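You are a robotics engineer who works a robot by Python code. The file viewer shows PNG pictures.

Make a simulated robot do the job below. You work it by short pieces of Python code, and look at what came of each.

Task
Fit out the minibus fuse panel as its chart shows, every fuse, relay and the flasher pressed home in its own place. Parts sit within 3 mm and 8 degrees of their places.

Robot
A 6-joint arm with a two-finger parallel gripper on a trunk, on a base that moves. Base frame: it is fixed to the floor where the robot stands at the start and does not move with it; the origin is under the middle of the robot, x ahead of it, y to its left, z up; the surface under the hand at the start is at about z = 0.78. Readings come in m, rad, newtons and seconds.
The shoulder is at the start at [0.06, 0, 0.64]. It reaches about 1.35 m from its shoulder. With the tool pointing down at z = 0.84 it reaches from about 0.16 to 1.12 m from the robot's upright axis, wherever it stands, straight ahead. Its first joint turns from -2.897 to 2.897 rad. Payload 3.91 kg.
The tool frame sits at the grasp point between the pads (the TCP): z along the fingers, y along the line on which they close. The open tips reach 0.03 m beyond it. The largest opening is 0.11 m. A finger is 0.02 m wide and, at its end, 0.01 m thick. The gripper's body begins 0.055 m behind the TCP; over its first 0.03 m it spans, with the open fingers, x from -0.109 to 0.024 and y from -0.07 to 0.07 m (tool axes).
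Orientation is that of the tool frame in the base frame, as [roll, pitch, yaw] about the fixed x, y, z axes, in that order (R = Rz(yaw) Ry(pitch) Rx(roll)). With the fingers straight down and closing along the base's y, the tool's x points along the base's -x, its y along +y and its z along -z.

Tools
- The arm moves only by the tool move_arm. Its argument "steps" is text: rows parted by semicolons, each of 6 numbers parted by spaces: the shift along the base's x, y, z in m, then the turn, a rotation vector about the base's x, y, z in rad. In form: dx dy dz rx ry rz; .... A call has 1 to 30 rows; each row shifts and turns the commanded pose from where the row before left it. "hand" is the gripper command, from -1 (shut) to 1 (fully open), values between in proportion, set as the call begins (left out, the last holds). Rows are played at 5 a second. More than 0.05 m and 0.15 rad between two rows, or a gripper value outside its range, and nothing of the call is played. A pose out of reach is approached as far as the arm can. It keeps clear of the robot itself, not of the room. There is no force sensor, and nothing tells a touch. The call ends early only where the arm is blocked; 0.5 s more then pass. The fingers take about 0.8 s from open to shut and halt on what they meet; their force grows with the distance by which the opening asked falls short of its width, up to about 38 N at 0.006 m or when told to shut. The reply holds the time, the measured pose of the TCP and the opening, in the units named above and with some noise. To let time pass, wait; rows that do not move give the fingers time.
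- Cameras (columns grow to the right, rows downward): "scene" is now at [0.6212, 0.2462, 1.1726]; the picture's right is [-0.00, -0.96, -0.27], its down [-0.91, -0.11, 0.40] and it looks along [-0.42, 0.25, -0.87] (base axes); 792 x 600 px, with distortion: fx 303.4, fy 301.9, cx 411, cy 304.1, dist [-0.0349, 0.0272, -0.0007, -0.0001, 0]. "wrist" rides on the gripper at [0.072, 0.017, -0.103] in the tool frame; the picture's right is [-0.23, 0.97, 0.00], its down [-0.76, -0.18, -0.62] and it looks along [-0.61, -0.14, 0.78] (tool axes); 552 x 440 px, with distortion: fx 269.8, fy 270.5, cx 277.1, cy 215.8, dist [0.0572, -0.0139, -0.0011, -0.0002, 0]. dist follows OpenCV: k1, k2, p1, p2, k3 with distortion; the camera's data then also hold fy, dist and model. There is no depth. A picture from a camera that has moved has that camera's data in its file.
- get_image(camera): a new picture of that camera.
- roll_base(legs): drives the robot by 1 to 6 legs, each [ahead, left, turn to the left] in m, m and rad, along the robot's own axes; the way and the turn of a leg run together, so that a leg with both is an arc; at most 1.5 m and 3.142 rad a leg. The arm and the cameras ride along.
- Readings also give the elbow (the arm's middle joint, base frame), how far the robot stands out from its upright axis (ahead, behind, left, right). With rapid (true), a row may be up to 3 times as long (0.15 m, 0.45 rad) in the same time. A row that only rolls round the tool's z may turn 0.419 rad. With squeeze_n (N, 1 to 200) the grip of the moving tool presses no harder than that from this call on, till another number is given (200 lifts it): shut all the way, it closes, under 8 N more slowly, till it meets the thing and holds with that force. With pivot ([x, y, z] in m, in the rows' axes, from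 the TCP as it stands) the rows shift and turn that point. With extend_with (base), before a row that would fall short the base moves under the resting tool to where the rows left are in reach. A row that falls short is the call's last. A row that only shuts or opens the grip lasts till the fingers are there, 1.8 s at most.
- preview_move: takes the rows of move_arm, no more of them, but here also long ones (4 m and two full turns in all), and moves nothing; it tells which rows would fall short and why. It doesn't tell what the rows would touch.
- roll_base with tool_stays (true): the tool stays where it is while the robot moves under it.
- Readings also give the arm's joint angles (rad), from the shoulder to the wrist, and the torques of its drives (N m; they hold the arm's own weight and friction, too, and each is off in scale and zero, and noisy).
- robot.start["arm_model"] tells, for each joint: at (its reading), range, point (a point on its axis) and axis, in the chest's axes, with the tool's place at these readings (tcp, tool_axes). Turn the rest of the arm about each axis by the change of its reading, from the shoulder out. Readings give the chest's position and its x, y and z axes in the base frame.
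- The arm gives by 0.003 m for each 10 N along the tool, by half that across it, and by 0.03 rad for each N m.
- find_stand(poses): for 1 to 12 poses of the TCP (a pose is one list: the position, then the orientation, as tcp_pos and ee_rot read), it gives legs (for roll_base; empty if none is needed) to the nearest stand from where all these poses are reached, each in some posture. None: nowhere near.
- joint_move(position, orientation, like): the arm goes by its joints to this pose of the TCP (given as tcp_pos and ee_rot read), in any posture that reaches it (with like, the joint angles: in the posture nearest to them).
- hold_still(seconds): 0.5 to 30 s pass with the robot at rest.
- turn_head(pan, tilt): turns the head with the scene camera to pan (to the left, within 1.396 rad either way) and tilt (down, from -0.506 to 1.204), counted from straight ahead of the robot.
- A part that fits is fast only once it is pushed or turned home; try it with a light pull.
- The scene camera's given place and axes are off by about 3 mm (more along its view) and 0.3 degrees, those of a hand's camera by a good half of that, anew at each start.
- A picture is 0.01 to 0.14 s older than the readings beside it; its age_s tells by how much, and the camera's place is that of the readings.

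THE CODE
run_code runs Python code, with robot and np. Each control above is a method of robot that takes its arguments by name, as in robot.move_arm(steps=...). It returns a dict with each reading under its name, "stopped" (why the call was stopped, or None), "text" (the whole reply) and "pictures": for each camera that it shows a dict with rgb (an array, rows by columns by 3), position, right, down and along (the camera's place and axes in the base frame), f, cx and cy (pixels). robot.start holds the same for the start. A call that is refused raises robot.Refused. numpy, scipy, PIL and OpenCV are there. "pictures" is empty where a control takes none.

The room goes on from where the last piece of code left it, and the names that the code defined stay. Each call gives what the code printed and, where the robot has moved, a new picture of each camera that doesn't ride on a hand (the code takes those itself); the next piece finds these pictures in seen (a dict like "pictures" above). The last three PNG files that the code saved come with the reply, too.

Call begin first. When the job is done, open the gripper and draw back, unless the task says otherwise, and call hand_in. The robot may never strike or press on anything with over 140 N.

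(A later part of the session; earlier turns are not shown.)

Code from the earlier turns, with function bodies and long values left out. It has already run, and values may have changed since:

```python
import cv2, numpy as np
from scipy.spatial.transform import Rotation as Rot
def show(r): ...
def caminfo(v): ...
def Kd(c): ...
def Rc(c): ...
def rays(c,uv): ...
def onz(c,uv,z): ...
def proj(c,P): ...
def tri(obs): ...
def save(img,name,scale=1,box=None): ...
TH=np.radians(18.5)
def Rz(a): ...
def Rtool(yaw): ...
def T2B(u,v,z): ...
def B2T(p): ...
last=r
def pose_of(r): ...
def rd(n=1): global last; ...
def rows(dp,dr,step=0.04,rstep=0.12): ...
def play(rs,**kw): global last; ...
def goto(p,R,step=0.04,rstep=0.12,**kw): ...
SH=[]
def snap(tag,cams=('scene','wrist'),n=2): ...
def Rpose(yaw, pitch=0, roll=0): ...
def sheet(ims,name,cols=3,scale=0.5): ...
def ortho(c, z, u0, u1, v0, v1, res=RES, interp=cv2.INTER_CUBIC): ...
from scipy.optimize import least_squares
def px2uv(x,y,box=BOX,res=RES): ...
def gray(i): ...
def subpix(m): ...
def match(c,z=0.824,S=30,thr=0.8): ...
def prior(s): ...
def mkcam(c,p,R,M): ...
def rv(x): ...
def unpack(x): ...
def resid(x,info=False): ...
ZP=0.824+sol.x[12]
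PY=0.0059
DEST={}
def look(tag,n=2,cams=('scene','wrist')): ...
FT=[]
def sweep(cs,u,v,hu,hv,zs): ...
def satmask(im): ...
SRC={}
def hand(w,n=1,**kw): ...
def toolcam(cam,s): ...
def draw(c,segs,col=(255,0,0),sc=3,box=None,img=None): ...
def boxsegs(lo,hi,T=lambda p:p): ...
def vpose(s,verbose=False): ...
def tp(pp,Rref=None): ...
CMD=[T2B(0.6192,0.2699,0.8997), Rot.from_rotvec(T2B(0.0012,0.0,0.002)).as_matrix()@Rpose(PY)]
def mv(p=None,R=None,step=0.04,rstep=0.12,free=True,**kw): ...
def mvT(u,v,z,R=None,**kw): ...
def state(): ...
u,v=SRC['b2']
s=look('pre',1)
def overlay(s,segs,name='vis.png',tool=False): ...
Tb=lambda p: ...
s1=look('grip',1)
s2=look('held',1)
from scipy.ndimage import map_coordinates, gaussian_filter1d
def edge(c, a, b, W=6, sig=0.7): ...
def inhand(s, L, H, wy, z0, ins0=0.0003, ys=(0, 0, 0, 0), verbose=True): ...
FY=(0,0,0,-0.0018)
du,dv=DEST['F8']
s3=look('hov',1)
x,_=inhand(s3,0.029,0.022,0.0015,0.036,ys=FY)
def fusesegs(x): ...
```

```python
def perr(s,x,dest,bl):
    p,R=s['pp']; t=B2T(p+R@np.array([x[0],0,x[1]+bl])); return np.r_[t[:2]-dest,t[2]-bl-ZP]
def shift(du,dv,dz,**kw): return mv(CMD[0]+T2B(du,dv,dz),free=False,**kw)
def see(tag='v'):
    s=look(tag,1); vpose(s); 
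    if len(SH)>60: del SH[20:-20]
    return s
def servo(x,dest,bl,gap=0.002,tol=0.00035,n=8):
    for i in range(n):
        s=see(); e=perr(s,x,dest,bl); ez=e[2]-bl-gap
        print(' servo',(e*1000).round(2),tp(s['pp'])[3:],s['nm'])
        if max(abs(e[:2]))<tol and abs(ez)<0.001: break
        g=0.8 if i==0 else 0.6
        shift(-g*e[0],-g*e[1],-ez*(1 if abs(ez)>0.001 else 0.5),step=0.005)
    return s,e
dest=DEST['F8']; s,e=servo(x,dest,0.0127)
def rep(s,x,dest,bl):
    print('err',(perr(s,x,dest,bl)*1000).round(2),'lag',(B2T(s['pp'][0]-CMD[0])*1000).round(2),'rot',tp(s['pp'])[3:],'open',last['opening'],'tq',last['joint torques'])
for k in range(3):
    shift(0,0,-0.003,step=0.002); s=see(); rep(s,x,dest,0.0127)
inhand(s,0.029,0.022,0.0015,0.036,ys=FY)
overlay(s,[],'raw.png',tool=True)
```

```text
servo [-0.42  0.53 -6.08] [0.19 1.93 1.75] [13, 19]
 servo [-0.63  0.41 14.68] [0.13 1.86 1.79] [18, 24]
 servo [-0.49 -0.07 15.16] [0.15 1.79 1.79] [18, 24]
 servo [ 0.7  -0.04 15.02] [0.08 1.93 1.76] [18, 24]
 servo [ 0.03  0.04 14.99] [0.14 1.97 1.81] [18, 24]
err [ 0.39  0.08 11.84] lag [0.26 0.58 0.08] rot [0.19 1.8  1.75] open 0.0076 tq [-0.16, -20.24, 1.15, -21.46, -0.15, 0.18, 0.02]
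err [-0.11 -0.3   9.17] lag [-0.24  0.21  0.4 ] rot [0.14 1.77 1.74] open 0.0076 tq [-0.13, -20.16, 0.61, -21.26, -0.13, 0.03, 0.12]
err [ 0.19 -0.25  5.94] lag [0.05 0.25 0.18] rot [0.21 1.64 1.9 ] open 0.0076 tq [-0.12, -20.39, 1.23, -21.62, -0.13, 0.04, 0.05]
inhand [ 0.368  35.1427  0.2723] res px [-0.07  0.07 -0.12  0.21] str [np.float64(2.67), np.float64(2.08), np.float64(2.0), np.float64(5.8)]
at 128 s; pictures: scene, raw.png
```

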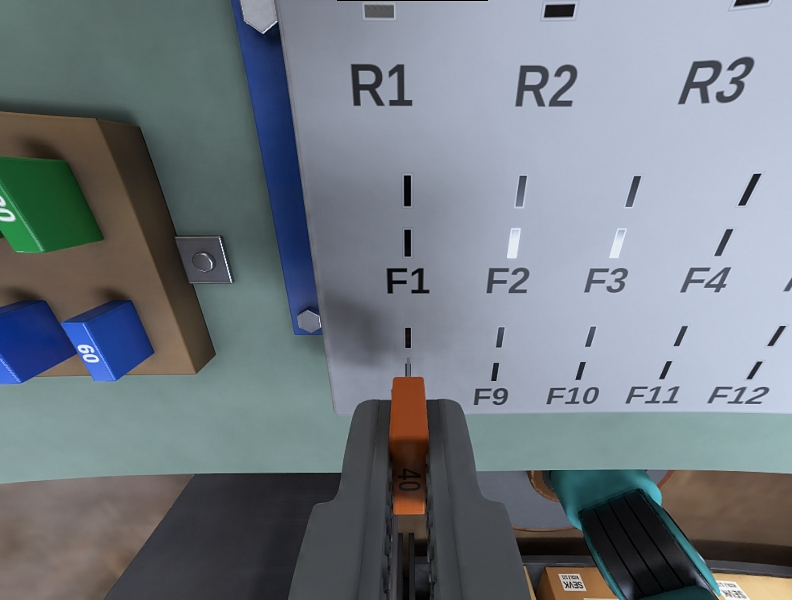

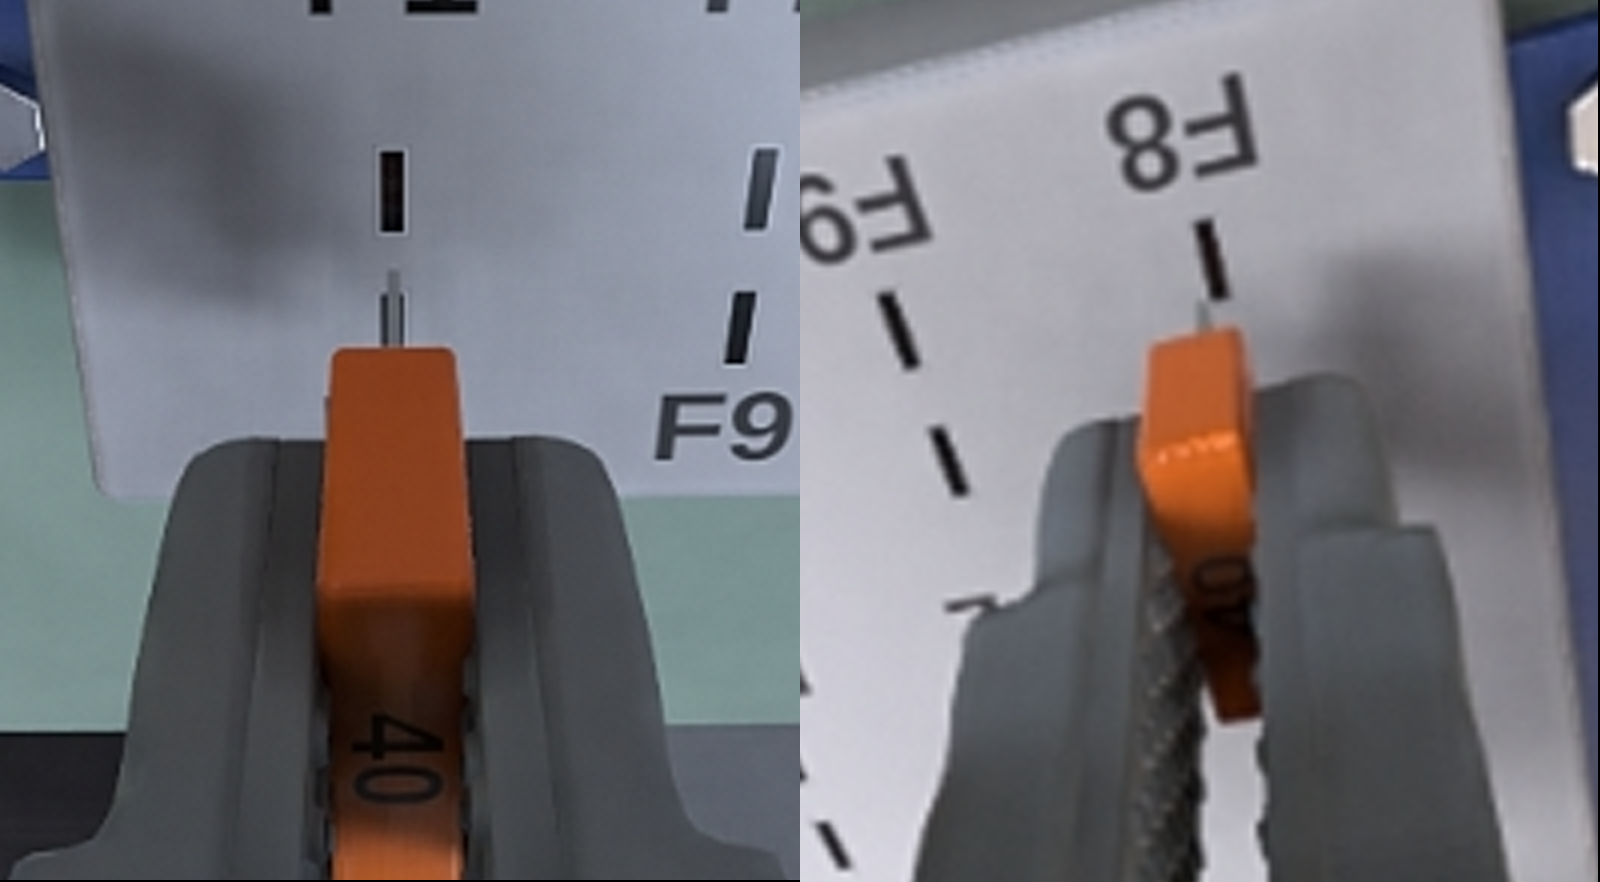

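```python
def perr(s,x,dest,bl):
    p,R=s['pp']; t=B2T(p+R@np.array([x[0],0,x[1]+bl])); return np.r_[t[:2]-dest,t[2]+bl-ZP]   # z: body bottom over the panel
s,e=servo(x,dest,0.0127)
for k in range(3):
    shift(0,0,-0.003,step=0.002); s=see(); rep(s,x,dest,0.0127)
inhand(s,0.029,0.022,0.0015,0.036,ys=FY)
overlay(s,[],'raw.png',tool=True)
```

```text
servo [ 0.18 -0.26 31.34] [0.16 1.68 1.88] [17, 23]
 servo [-0.65  0.38 14.63] [0.32 1.93 1.68] [12, 19]
 servo [-0.65  0.37 14.63] [0.3  1.98 1.65] [12, 19]
 servo [ 0.46 -0.1  15.09] [0.13 1.92 1.62] [12, 19]
 servo [-0.22 -0.01 14.11] [0.37 1.66 1.6 ] [12, 19]
err [ 0.   -0.1  11.06] lag [-0.47  0.6  -0.35] rot [-0.    2.26  1.41] open 0.0076 tq [-0.45, -20.34, 0.92, -21.43, -0.07, -0.02, -0.04]
err [ 0.03 -0.13  9.47] lag [-0.46  0.41  1.07] rot [3.17 1.91 1.52] open 0.0076 tq [1.9, -19.15, 0.31, -19.48, -0.41, 0.37, -0.02]
err [ 0.1  -0.14  6.9 ] lag [-0.38  0.38  1.49] rot [3.8  2.11 1.36] open 0.0076 tq [1.24, -19.4, 0.44, -19.61, -0.43, 0.39, 0.1]
inhand [ 1.061  35.9537 -0.0047] res px [ 0.08 -0.08  0.32 -1.  ] str [np.float64(1.66), np.float64(1.81), np.float64(2.29), np.float64(4.51)]
at 137 s; pictures: scene, raw.png
```

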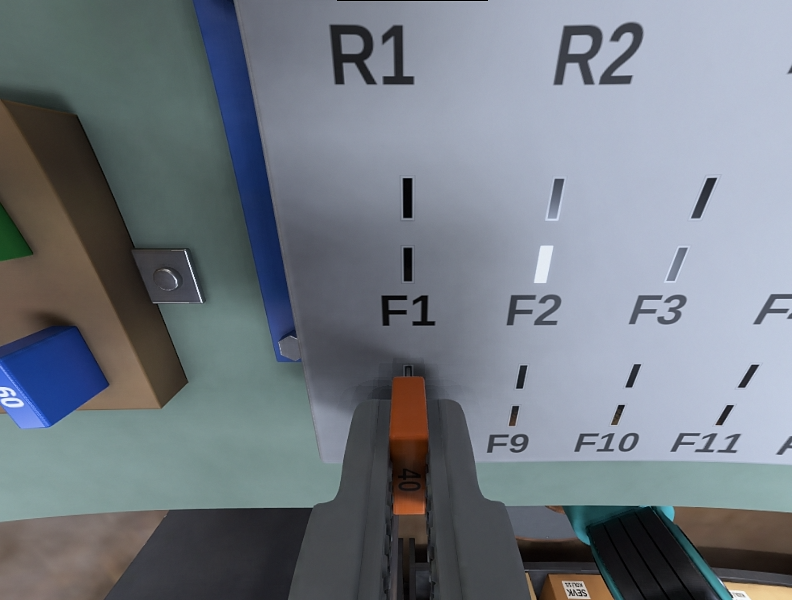

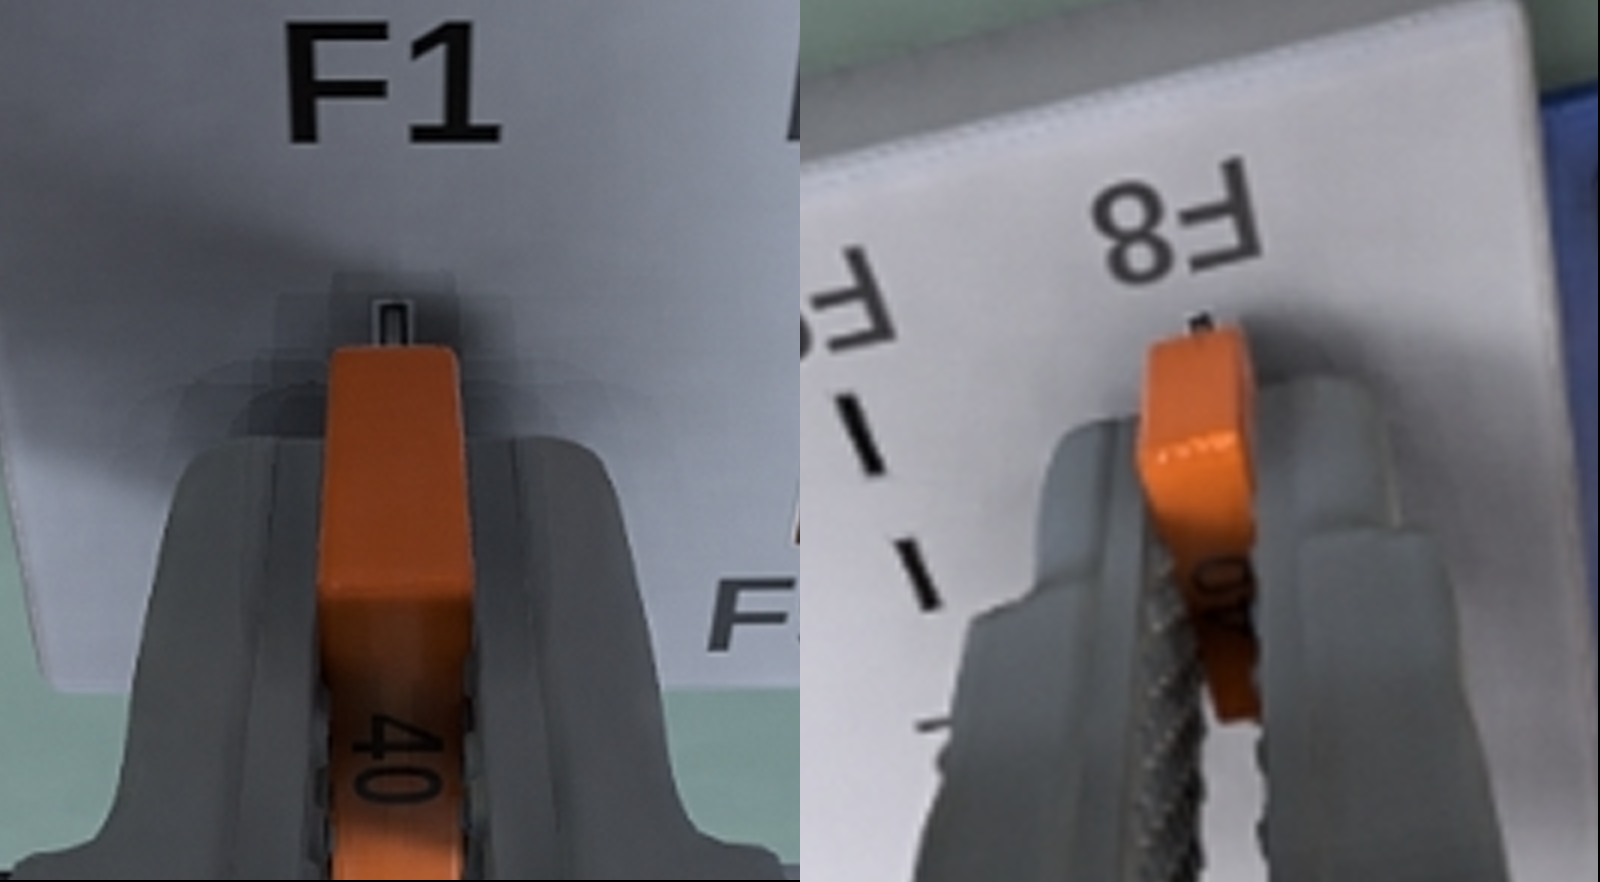

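```python
for k in range(8):
    shift(0,0,-0.002,step=0.002); s=see(); rep(s,x,dest,0.0127)
    lag=B2T(s['pp'][0]-CMD[0])[2]
    if lag>0.008: break
inhand(s,0.029,0.022,0.0015,0.035,ys=FY)
overlay(s,[],'raw.png',tool=True)
```

```text
err [ 0.1  -0.13  5.81] lag [-0.38  0.37  2.4 ] rot [4.01 1.94 1.34] open 0.0076 tq [0.75, -18.13, 0.53, -17.38, -0.45, 0.62, 0.03]
err [ 0.13 -0.12  4.96] lag [-0.37  0.36  3.55] rot [4.63 1.75 1.21] open 0.0076 tq [1.46, -16.25, 1.02, -15.91, -0.47, 0.41, 0.04]
err [ 0.18 -0.1   4.1 ] lag [-0.32  0.57  4.69] rot [0.39 1.46 1.29] open 0.0076 tq [-1.21, -15.47, 0.55, -15.95, -0.08, -0.24, 0.01]
err [ 0.27 -0.1   1.18] lag [-0.26  0.42  3.78] rot [3.67 0.84 1.34] open 0.0076 tq [0.76, -16.64, 0.81, -15.95, -0.32, 0.12, -0.03]
err [ 0.16 -0.12 -0.27] lag [-0.32  0.45  4.33] rot [2.61 2.19 2.05] open 0.0076 tq [1.65, -15.95, 0.77, -15.14, -0.4, 0.17, 0.05]
err [ 0.17 -0.12 -0.27] lag [-0.32  0.56  6.32] rot [0.21 1.74 1.92] open 0.0076 tq [-0.75, -12.96, 0.75, -13.62, -0.08, -0.37, 0.09]
err [ 0.18 -0.11 -0.33] lag [-0.37  0.44  8.26] rot [3.1  0.69 2.02] open 0.0076 tq [1.46, -11.02, 0.7, -10.78, -0.39, -0.1, -0.06]
inhand [ 0.332  34.3953 -0.0238] res px [-0.17  0.14 -0.21  1.91] str [np.float64(1.48), np.float64(3.21), np.float64(2.64), np.float64(3.01)]
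at 144 s; pictures: scene, raw.png
```

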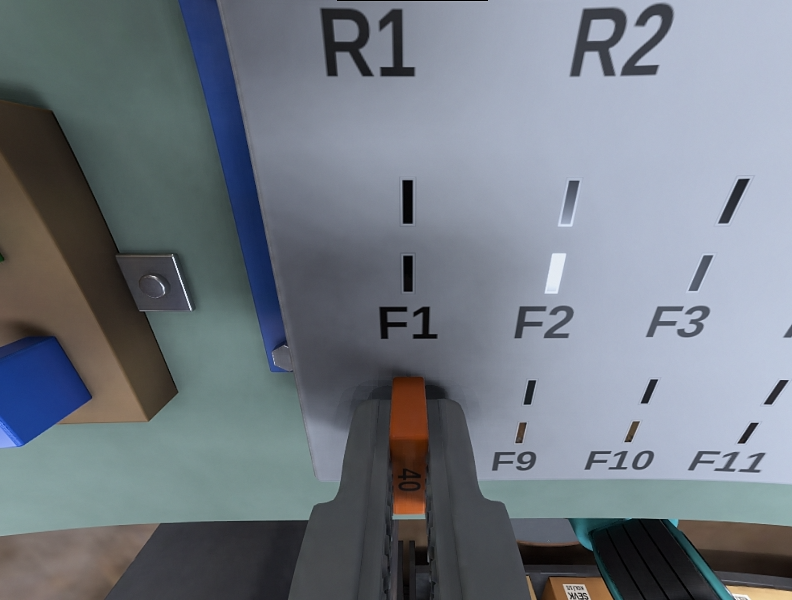

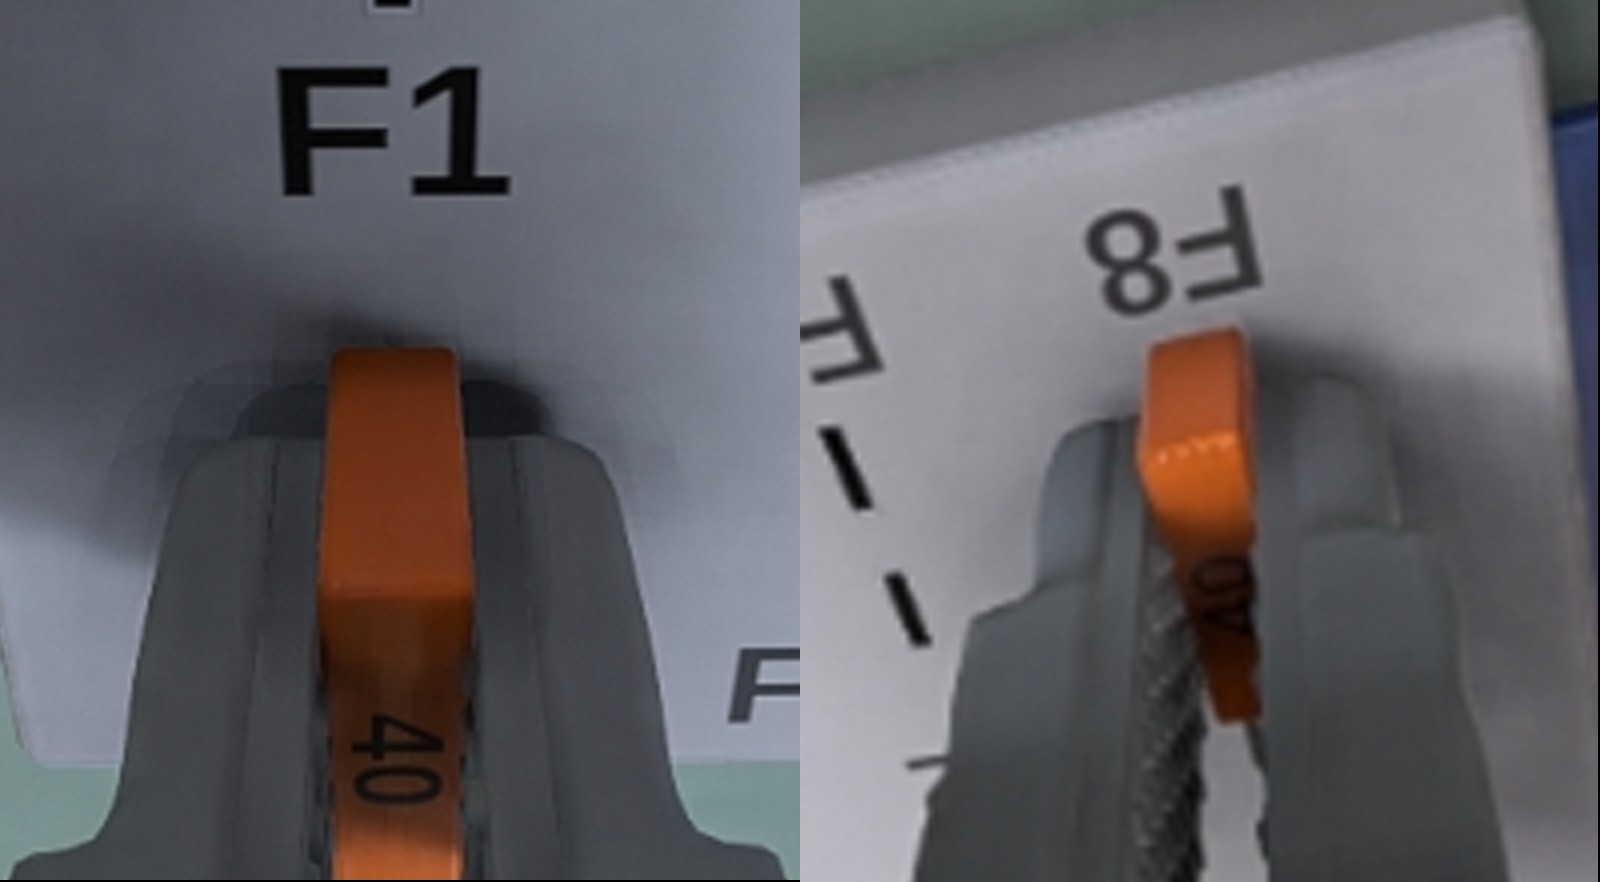

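```python
shift(0,0,0.008,step=0.003); s=see(); rep(s,x,dest,0.0127)
shift(0,0,0.0018,step=0.003); s=see(); rep(s,x,dest,0.0127)
shift(0,0,-0.008,step=0.003); s=see(); rep(s,x,dest,0.0127)
shift(0,0,0.0055,step=0.003); s=see(); rep(s,x,dest,0.0127)
hand(0.02); s=see(); rep(s,x,dest,0.0127)
shift(0,0,0.03,step=0.01); s=see()
def seated(dest,h=0.022,a=0.0145,b=0.0045):
    return boxsegs((-a,-b,0),(a,b,h),lambda p:T2B(dest[0],dest[1],ZP)+Rz(TH+PY)@p)
overlay(s,seated(dest))
```

```text
err [ 0.15 -0.13 -0.33] lag [-0.3   0.48  0.27] rot [1.58 2.58 2.1 ] open 0.0076 tq [1.31, -20.14, 0.53, -19.62, -0.35, 0.06, 0.01]
err [ 0.17 -0.12 -0.23] lag [-0.25  0.63 -1.43] rot [-1.13  3.17  1.62] open 0.0076 tq [-1.28, -22.04, 0.35, -24.31, -0.09, -0.31, 0.07]
err [ 0.15 -0.11 -0.29] lag [-0.34  0.43  6.51] rot [3.25 1.78 2.06] open 0.0076 tq [1.38, -13.0, 1.13, -13.49, -0.4, -0.07, -0.06]
err [ 0.15 -0.13 -0.29] lag [-0.3   0.49  1.  ] rot [1.62 2.65 2.11] open 0.0076 tq [1.2, -19.42, 0.58, -19.86, -0.31, -0.2, 0.05]
err [-0.28 -0.49 -1.38] lag [-0.66  0.15 -0.09] rot [1.13 4.18 1.98] open 0.0199 tq [0.07, -20.29, 0.55, -20.89, -0.09, 0.07, 0.03]
at 151 s; pictures: scene, vis.png
```

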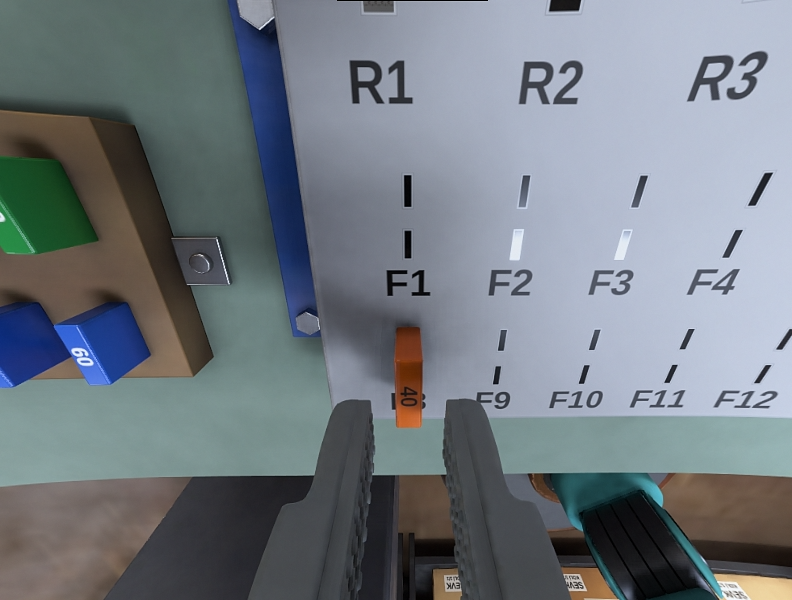

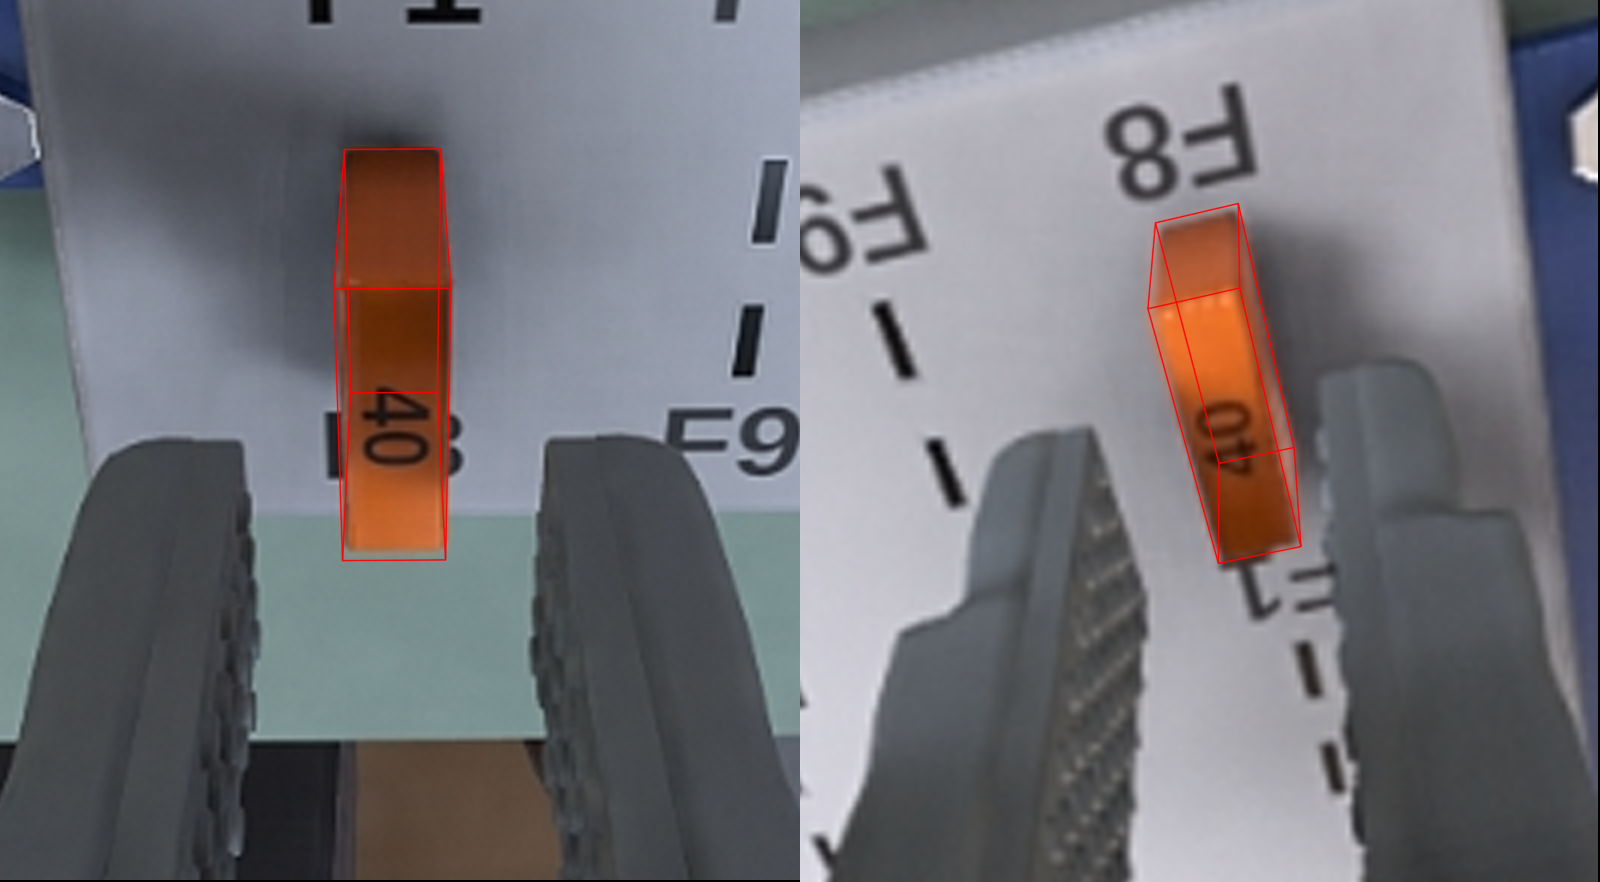

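```python
ZT=0.915
def up(): 
    p=B2T(CMD[0]); mvT(p[0],p[1],ZT,free=False)
LOG={}
def pick_fuse(src):
    u,v=SRC[src]; up(); mvT(u,v,ZT,hand=0.02/0.055-1); mvT(u,v,0.858,step=0.02)
    s=look('pre',1); LOG['pre']=s
    mvT(u,v,0.8335,step=0.01); e=B2T(pose_of(last)[0])-[u,v,0.8335]
    assert np.abs(e).max()<0.0025,e
    hand(0.0); assert 0.006<last['opening']<0.010,last['opening']
    mvT(u,v,0.852,step=0.005,free=False); mvT(u,v,ZT,step=0.03)
    assert 0.006<last['opening']<0.010,last['opening']
def lagz(s): return B2T(s['pp'][0]-CMD[0])[2]
def insert(x,dest,bl,fmax=0.008,lim=0.012,quiet=False):
    for attempt in range(4):
        s,e=servo(x,dest,bl); l0=lagz(s); ok=True
        for k in range(20):
            shift(0,0,-0.003 if (k==0 or e[2]>0.001) else -0.002,step=0.002); s=see(); e=perr(s,x,dest,bl); lag=lagz(s)-l0
            print('  h %.2f lag %.1f uv %s'%(e[2]*1000,lag*1000,(e[:2]*1000).round(2)),end=';')
            if e[2]>bl-0.0012 and lag>0.0025: ok=False; break
            if e[2]<0.0005 and lag>fmax: break
            if lag>lim: print(); raise RuntimeError('stuck at %.1f mm'%(e[2]*1000))
        print()
        if ok: return s,l0
        print(' missed, retry'); shift(0,0,lag+0.003,step=0.003)
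    raise RuntimeError('no entry')
def finish(s,l0,x,dest,bl,wopen):
    h0=perr(s,x,dest,bl)[2]
    shift(0,0,lagz(s)-l0+0.0016,step=0.003); s=see(); h1=perr(s,x,dest,bl)[2]; print(' pull: lag %.1f rise %.2f'%((lagz(s)-l0)*1000,(h1-h0)*1000),last['joint torques'][1:4:2])
    shift(0,0,-0.009,step=0.003); s=see(); h2=perr(s,x,dest,bl); print(' repress: lag %.1f'%((lagz(s)-l0)*1000),(h2*1000).round(2))
    shift(0,0,lagz(s)-l0-0.0005,step=0.003)
    hand(wopen,2); shift(0,0,0.03,step=0.01); s=see(); return s,h1-h0
def crop2(s,segs):
    a=draw(s['cscene'],segs,sc=2)[290*2:510*2,310*2:510*2]; b=draw(s['cwrist'],segs,sc=3)[90*3:237*3,205*3:338*3]; return [a,b]
def place_fuse(dn):
    dest=DEST[dn]; mvT(*dest,ZT); mvT(*dest,0.878,step=0.02)
    s=see(); x,res=inhand(s,0.029,0.022,0.0015,0.0355,ys=FY); LOG['hov']=s
    assert abs(x[0])<0.003 and abs(x[1]-0.0355)<0.002 and np.abs(res).max()<0.7,(x,res)
    s,l0=insert(x,dest,0.0127)
    s,rise=finish(s,l0,x,dest,0.0127,0.02); LOG[dn]=s
    assert rise<0.0005
    return s
pick_fuse('b6'); s=place_fuse('F9'); overlay(s,seated(DEST['F9']))
```

```text
inhand [-0.4929 35.9826  0.2616] res px [-0.09  0.08 -0.15  0.28] str [np.float64(2.45), np.float64(1.58), np.float64(2.46), np.float64(5.83)]
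 servo [ 0.06 -0.07 20.83] [ 1.09 -4.17  1.68] [16, 19]
 servo [ 0.25 -0.03 14.43] [ 1.29 -3.69  1.47] [16, 19]
  h 11.39 lag -0.0 uv [0.44 0.02];  h 9.62 lag 1.2 uv [ 0.29 -0.03];  h 6.79 lag 1.4 uv [ 0.28 -0.03];  h 5.32 lag 2.9 uv [-0.09 -0.02];  h 4.09 lag 4.7 uv [ 0.01 -0.01];  h -0.01 lag 3.6 uv [ 0.22 -0.04];  h -0.16 lag 5.4 uv [ 0.23 -0.03];  h -0.24 lag 7.3 uv [ 0.17 -0.04];  h -0.26 lag 9.3 uv [ 0.17 -0.04];
 pull: lag -1.5 rise 0.07 [-20.66, -20.75]
 repress: lag 7.4 [ 0.15 -0.05 -0.22]
at 180 s; pictures: scene, vis.png
```

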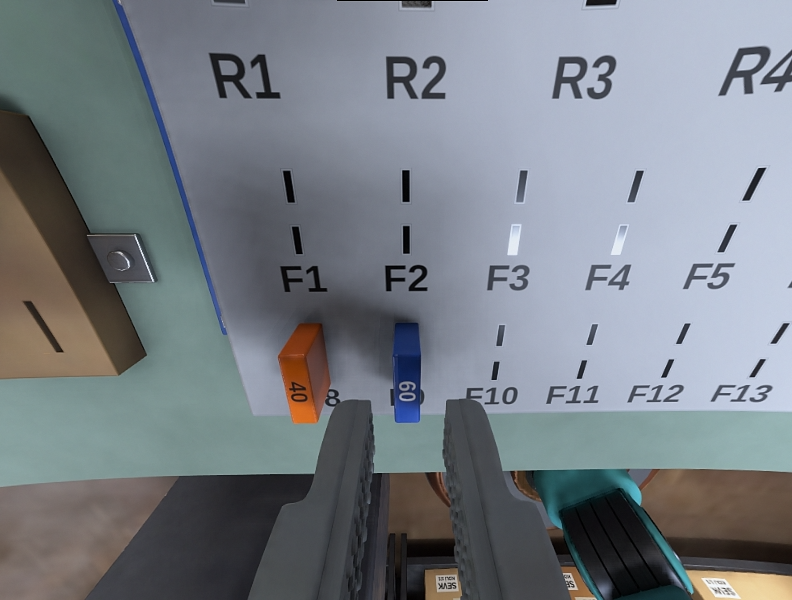

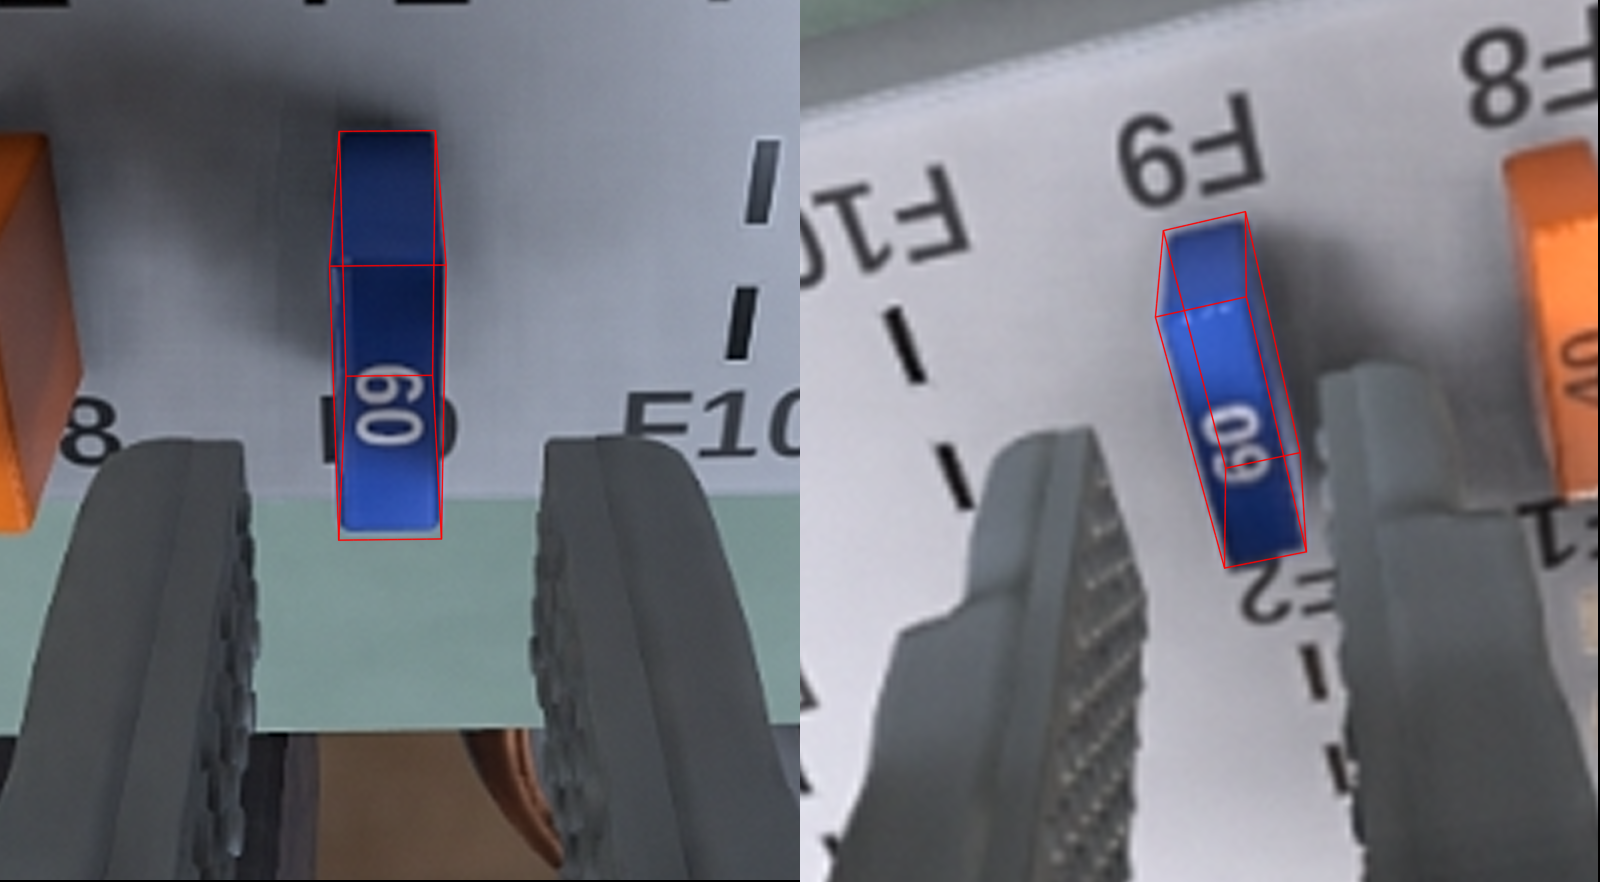

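```python
out=[]
for src,dn in [('a6','F10'),('a3','F11')]:
    print(src,dn); pick_fuse(src); s=place_fuse(dn); out+=crop2(s,seated(DEST[dn]))
sheet(out,'vis.png',4,1)
```

```text
a6 F10
inhand [-0.2144 35.7659  0.2862] res px [-0.08  0.07 -0.13  0.23] str [np.float64(2.54), np.float64(0.89), np.float64(2.31), np.float64(6.0)]
 servo [-0.71  0.23 21.36] [-1.42 -4.68  0.54] [19, 19]
 servo [ 0.35  0.23 14.17] [-1.71 -4.6   0.52] [18, 19]
 servo [ 0.36  0.25 14.19] [-1.71 -4.66  0.57] [18, 19]
 servo [ 0.37  0.24 14.19] [-1.73 -4.67  0.55] [18, 19]
 servo [-0.55  0.75 14.7 ] [-1.59 -4.63  0.64] [18, 19]
 servo [-0.34 -0.24 14.65] [-1.61 -4.47  0.55] [18, 19]
  h 11.45 lag -0.2 uv [-0.17 -0.27];  h 9.68 lag 1.0 uv [-0.04 -0.11];  h 7.13 lag 1.5 uv [ 0.13 -0.11];  h 5.72 lag 3.1 uv [ 0.04 -0.1 ];  h 4.21 lag 4.6 uv [ 0.03 -0.07];  h 0.31 lag 3.7 uv [-0.02 -0.08];  h -0.15 lag 5.2 uv [-0.06 -0.08];  h -0.19 lag 7.2 uv [-0.06 -0.08];  h -0.24 lag 9.1 uv [-0.06 -0.07];
 pull: lag -1.5 rise 0.08 [-20.9, -23.74]
 repress: lag 7.4 [-0.05 -0.07 -0.19]
a3 F11
inhand [-0.6252 35.0327  0.3477] res px [-0.05  0.05 -0.12  0.18] str [np.float64(1.57), np.float64(3.43), np.float64(1.36), np.float64(4.22)]
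 servo [ 0.36  0.11 22.32] [-0.24 -0.49  0.72] [20, 18]
 servo [-0.53  0.01 13.74] [-0.52 -0.59  0.57] [18, 18]
 servo [-0.34  0.13 14.84] [-0.63 -1.01  0.68] [19, 18]
  h 11.65 lag -0.2 uv [-0.22  0.18];  h 9.57 lag 0.7 uv [-0.08 -0.02];  h 7.12 lag 1.3 uv [ 0.11 -0.01];  h 5.60 lag 2.8 uv [ 0.23 -0.03];  h 4.33 lag 4.5 uv [ 0.3  -0.04];  h 0.41 lag 3.6 uv [ 0.12 -0.04];  h -0.06 lag 5.1 uv [ 0.11 -0.04];  h -0.10 lag 7.1 uv [ 0.11 -0.03];  h -0.15 lag 9.0 uv [ 0.14 -0.03];
 pull: lag -1.5 rise 0.07 [-17.79, -21.72]
 repress: lag 7.4 [ 0.14 -0.03 -0.13]
at 242 s; pictures: scene, vis.png
```

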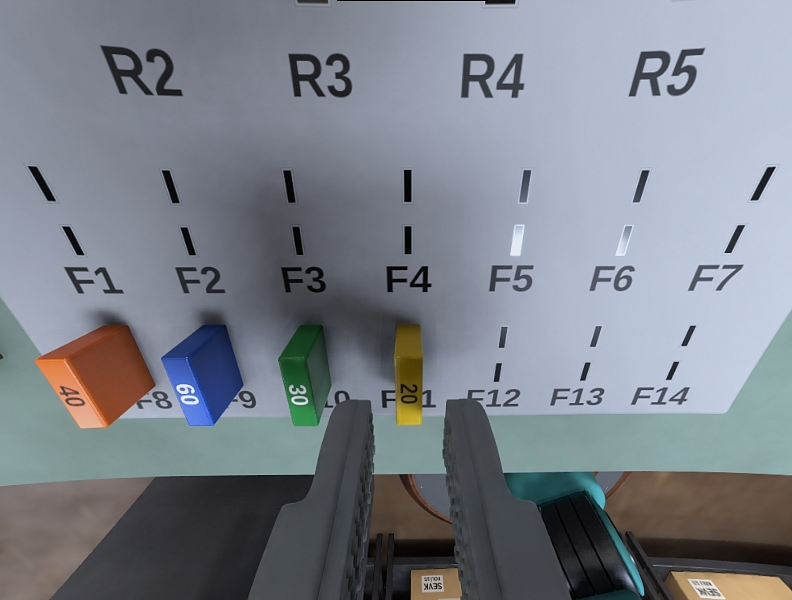

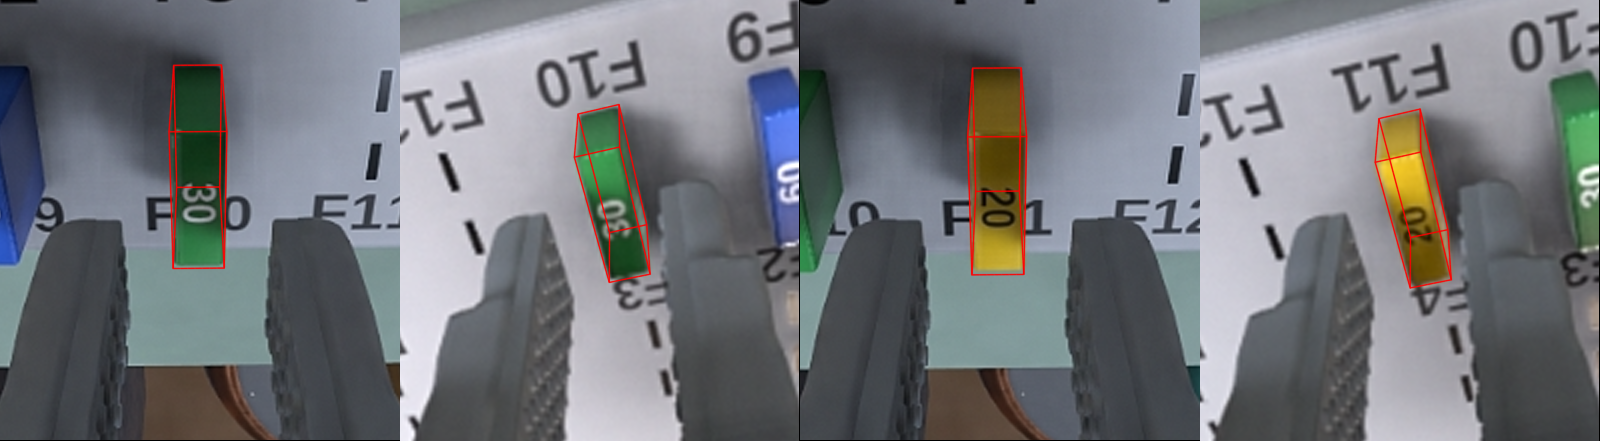

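```python
out=[]
for src,dn in [('b4','F12'),('b1','F13'),('a2','F14')]:
    print(src,dn); pick_fuse(src); s=place_fuse(dn); out+=crop2(s,seated(DEST[dn]))
sheet(out,'vis.png',4,1)
```

```text
b4 F12
inhand [-0.7927 35.5765  0.2767] res px [-0.1   0.09 -0.19  0.41] str [np.float64(2.82), np.float64(1.21), np.float64(2.52), np.float64(6.26)]
 servo [-0.    0.01 20.8 ] [-1.14 -5.39  0.93] [17, 17]
 servo [ 0.12  0.07 15.73] [-0.95 -5.48  0.86] [17, 17]
 servo [-0.74  0.16 13.85] [-1.47 -5.95  0.89] [16, 17]
 servo [ 0.36 -0.33 14.45] [-1.41 -5.96  1.  ] [16, 17]
 servo [ 0.36 -0.33 14.42] [-1.45 -5.94  1.  ] [16, 17]
 servo [-0.47  0.62 14.59] [-1.47 -5.82  1.01] [16, 18]
 servo [-0.38  0.13 15.2 ] [-1.52 -6.08  0.97] [16, 17]
 servo [-0.16  0.22 14.29] [-1.6  -5.94  0.9 ] [16, 17]
  h 11.54 lag 0.2 uv [-0.04 -0.38];  h 9.45 lag 1.2 uv [ 0.07 -0.04];  h 6.85 lag 1.6 uv [ 0.16 -0.05];  h 5.48 lag 3.2 uv [ 0.2  -0.04];  h 4.15 lag 4.9 uv [ 0.25 -0.02];  h 0.33 lag 4.0 uv [ 0.23 -0.03];  h -0.14 lag 5.6 uv [ 0.24 -0.02];  h -0.21 lag 7.5 uv [ 0.24 -0.01];  h -0.26 lag 9.5 uv [ 0.25 -0.01];
 pull: lag -1.5 rise 0.08 [-17.38, -22.52]
 repress: lag 7.5 [ 0.24 -0.03 -0.21]
b1 F13
inhand [ 0.4554 36.0328  0.2769] res px [-0.03  0.03 -0.05  0.08] str [np.float64(1.72), np.float64(2.01), np.float64(1.84), np.float64(5.22)]
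 servo [-0.69 -1.   22.68] [-0.13 -0.57  1.36] [13, 12]
 servo [-0.54 -0.06 14.51] [-0.68 -0.83  1.29] [12, 12]
 servo [ 0.57  0.44 14.14] [-0.36 -0.45  1.37] [13, 12]
 servo [ 0.56  0.44 14.15] [-0.31 -0.43  1.36] [13, 12]
 servo [-0.36 -0.05 14.75] [-0.78 -0.6   1.37] [12, 12]
 servo [-0.35 -0.06 14.77] [-0.74 -0.63  1.38] [12, 12]
 servo [-0.35 -0.05 14.76] [-0.78 -0.69  1.35] [12, 12]
  h 11.45 lag -0.3 uv [-0.06 -0.19];  h 9.57 lag 0.8 uv [ 0.08 -0.  ];  h 6.55 lag 0.8 uv [-0.08 -0.01];  h 5.19 lag 2.4 uv [-0.11 -0.01];  h 3.76 lag 4.0 uv [-0.11 -0.01];  h -0.20 lag 3.0 uv [-0.12 -0.  ];  h -0.23 lag 5.0 uv [-0.11 -0.01];  h -0.26 lag 7.0 uv [-0.11 -0.  ];  h -0.29 lag 8.9 uv [-0.11 -0.  ];
 pull: lag -1.5 rise 0.06 [-15.04, -21.56]
 repress: lag 7.4 [-0.1  -0.   -0.29]
a2 F14
inhand [ 0.8404 36.4132  0.3268] res px [-0.04  0.04 -0.08  0.12] str [np.float64(1.49), np.float64(2.34), np.float64(1.39), np.float64(4.94)]
 servo [-1.12  0.01 20.19] [-1.32 -3.29  1.19] [9, 12]
 servo [ 0.13 -0.15 14.85] [-0.55 -3.85  1.06] [9, 11]
  h 12.15 lag 0.3 uv [0.24 0.25];  h 9.93 lag 1.1 uv [ 0.34 -0.01];  h 7.05 lag 1.2 uv [ 0.34 -0.05];  h 5.89 lag 3.0 uv [ 0.34 -0.02];  h 4.40 lag 4.6 uv [ 0.33 -0.01];  h 0.26 lag 3.4 uv [ 0.34 -0.02];  h -0.00 lag 5.1 uv [ 0.33 -0.03];  h -0.04 lag 7.1 uv [ 0.33 -0.03];  h -0.12 lag 9.0 uv [ 0.34 -0.02];
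 pull: lag -1.5 rise 0.08 [-15.82, -23.39]
 repress: lag 7.5 [ 0.34 -0.04 -0.04]
at 344 s; pictures: scene, vis.png
```

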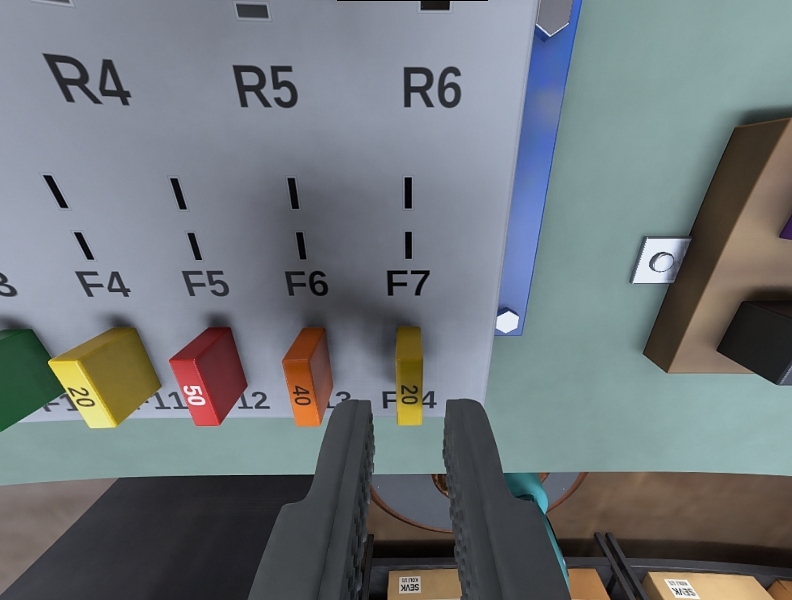

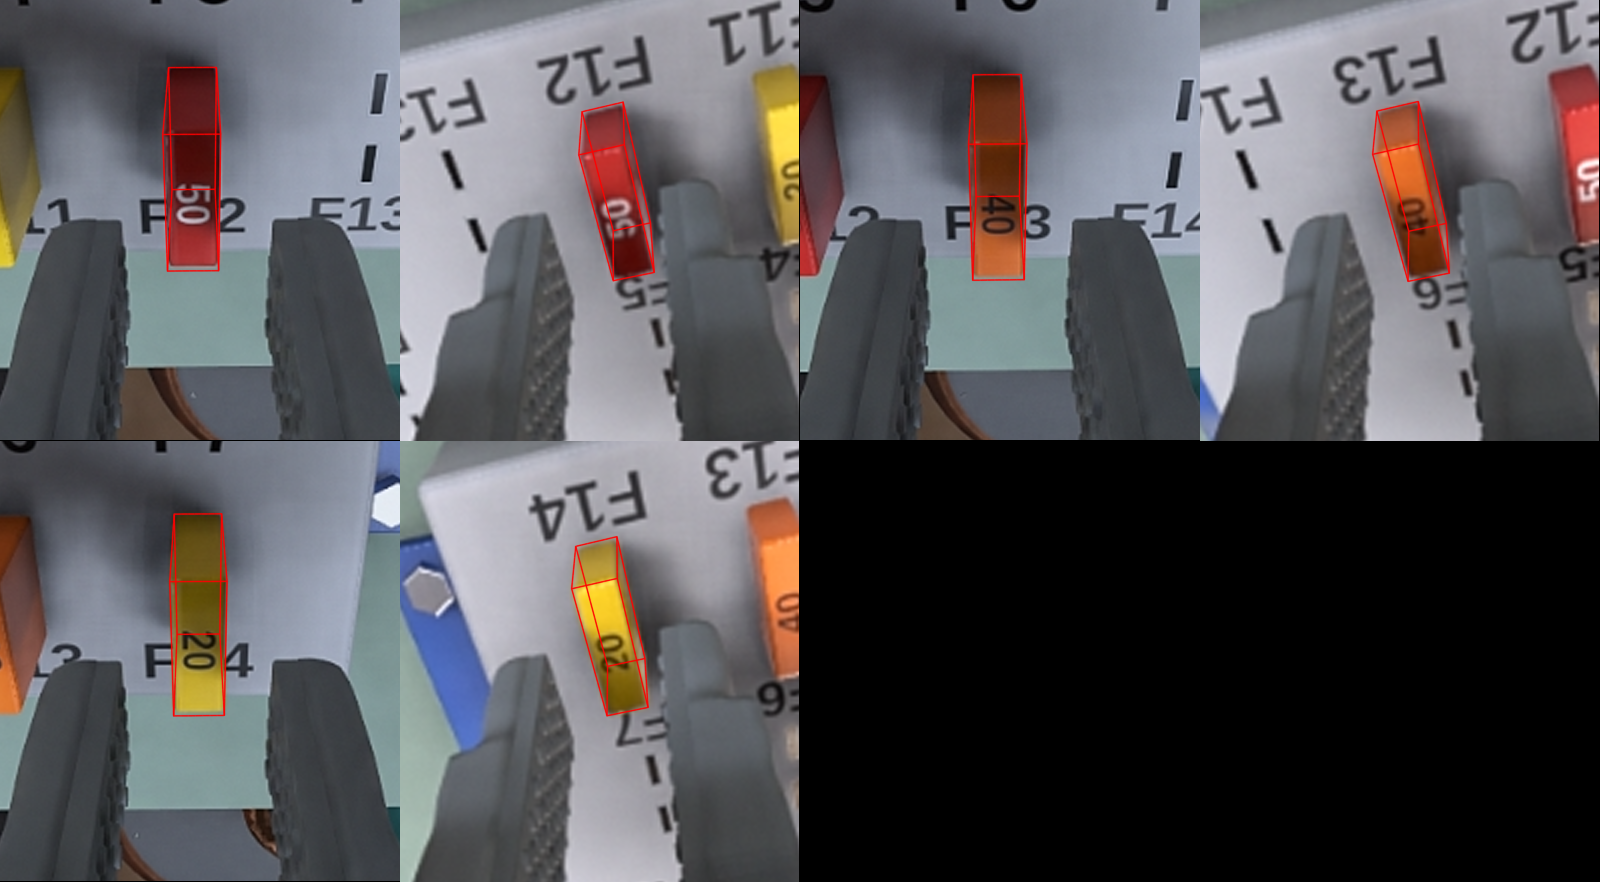

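```python
print('column foot',B2T(onz(FT[1]['cscene'],[(38,163)],0.0)[0]))
out=[]
for src,dn in [('a5','F1'),('a1','F2'),('b3','F3')]:
    print(src,dn); pick_fuse(src); s=place_fuse(dn); out+=crop2(s,seated(DEST[dn]))
sheet(out,'vis.png',4,1)
```

```text
column foot [ 0.871   1.7029 -0.    ]
a5 F1
inhand [ 0.1592 36.4142  0.2951] res px [-0.01  0.01 -0.01  0.02] str [np.float64(2.74), np.float64(2.92), np.float64(2.27), np.float64(5.44)]
 servo [-0.37 -0.44 19.28] [-4.72  2.9   0.9 ] [12, 21]
 servo [ 0.06 -0.41 14.8 ] [-4.36  2.41  0.83] [11, 20]
 servo [ 0.16  0.12 15.21] [-4.4   2.7   0.79] [11, 20]
  h 11.93 lag -0.3 uv [0.35 0.36];  h 9.96 lag 0.8 uv [ 0.29 -0.14];  h 6.70 lag 0.5 uv [ 0.17 -0.13];  h 5.39 lag 2.2 uv [ 0.15 -0.14];  h 4.09 lag 3.9 uv [ 0.16 -0.13];  h -0.13 lag 2.7 uv [ 0.19 -0.15];  h -0.18 lag 4.6 uv [ 0.22 -0.14];  h -0.25 lag 6.5 uv [ 0.24 -0.14];  h -0.28 lag 8.5 uv [ 0.25 -0.14];
 pull: lag -1.6 rise 0.05 [-24.28, -23.3]
 repress: lag 7.3 [ 0.23 -0.16 -0.33]
a1 F2
inhand [-0.4543 35.3255  0.2319] res px [-0.13  0.12 -0.22  0.76] str [np.float64(1.75), np.float64(3.79), np.float64(1.31), np.float64(4.71)]
Traceback (most recent call last):
  File "code32", line 5, in <module>
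    print(src,dn); pick_fuse(src); s=place_fuse(dn); out+=crop2(s,seated(DEST[dn]))
                                     ~~~~~~~~~~^^^^
  File "code29", line 39, in place_fuse
    assert abs(x[0])<0.003 and abs(x[1]-0.0355)<0.002 and np.abs(res).max()<0.7,(x,res)
           ^^^^^^^^^^^^^^^^^^^^^^^^^^^^^^^^^^^^^^^^^^^^^^^^^^^^^^^^^^^^^^^^^^^^
AssertionError: (array([-0.0005,  0.0353,  0.0002]), array([-0.1333,  0.118 , -0.2246,  0.7639]))
at 386 s; pictures: scene
```

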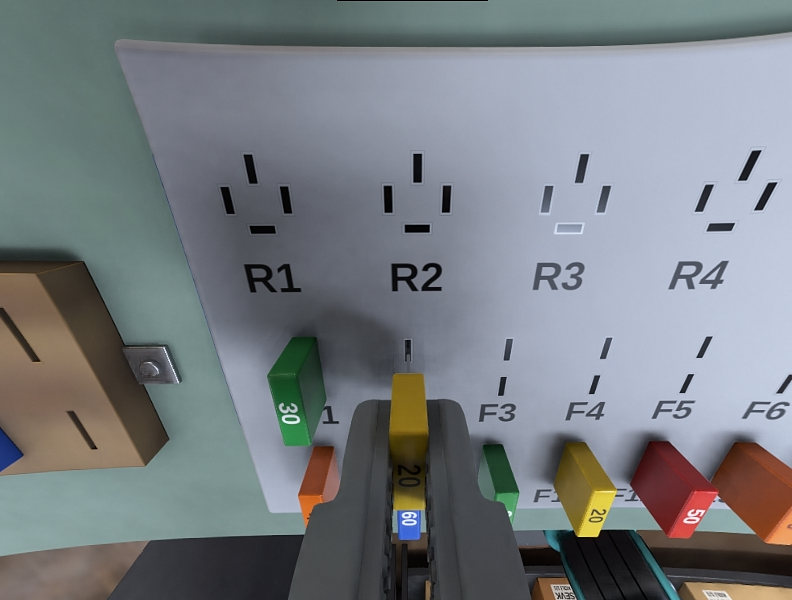

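```python
s=see(); x,res=inhand(s,0.029,0.022,0.0015,0.0355,ys=FY); overlay(s,fusesegs(x),tool=True)
```

```text
inhand [-0.4564 35.3238  0.2318] res px [-0.13  0.12 -0.23  0.77] str [np.float64(1.7), np.float64(3.8), np.float64(1.31), np.float64(4.59)]
at 387 s; pictures: scene, vis.png
```

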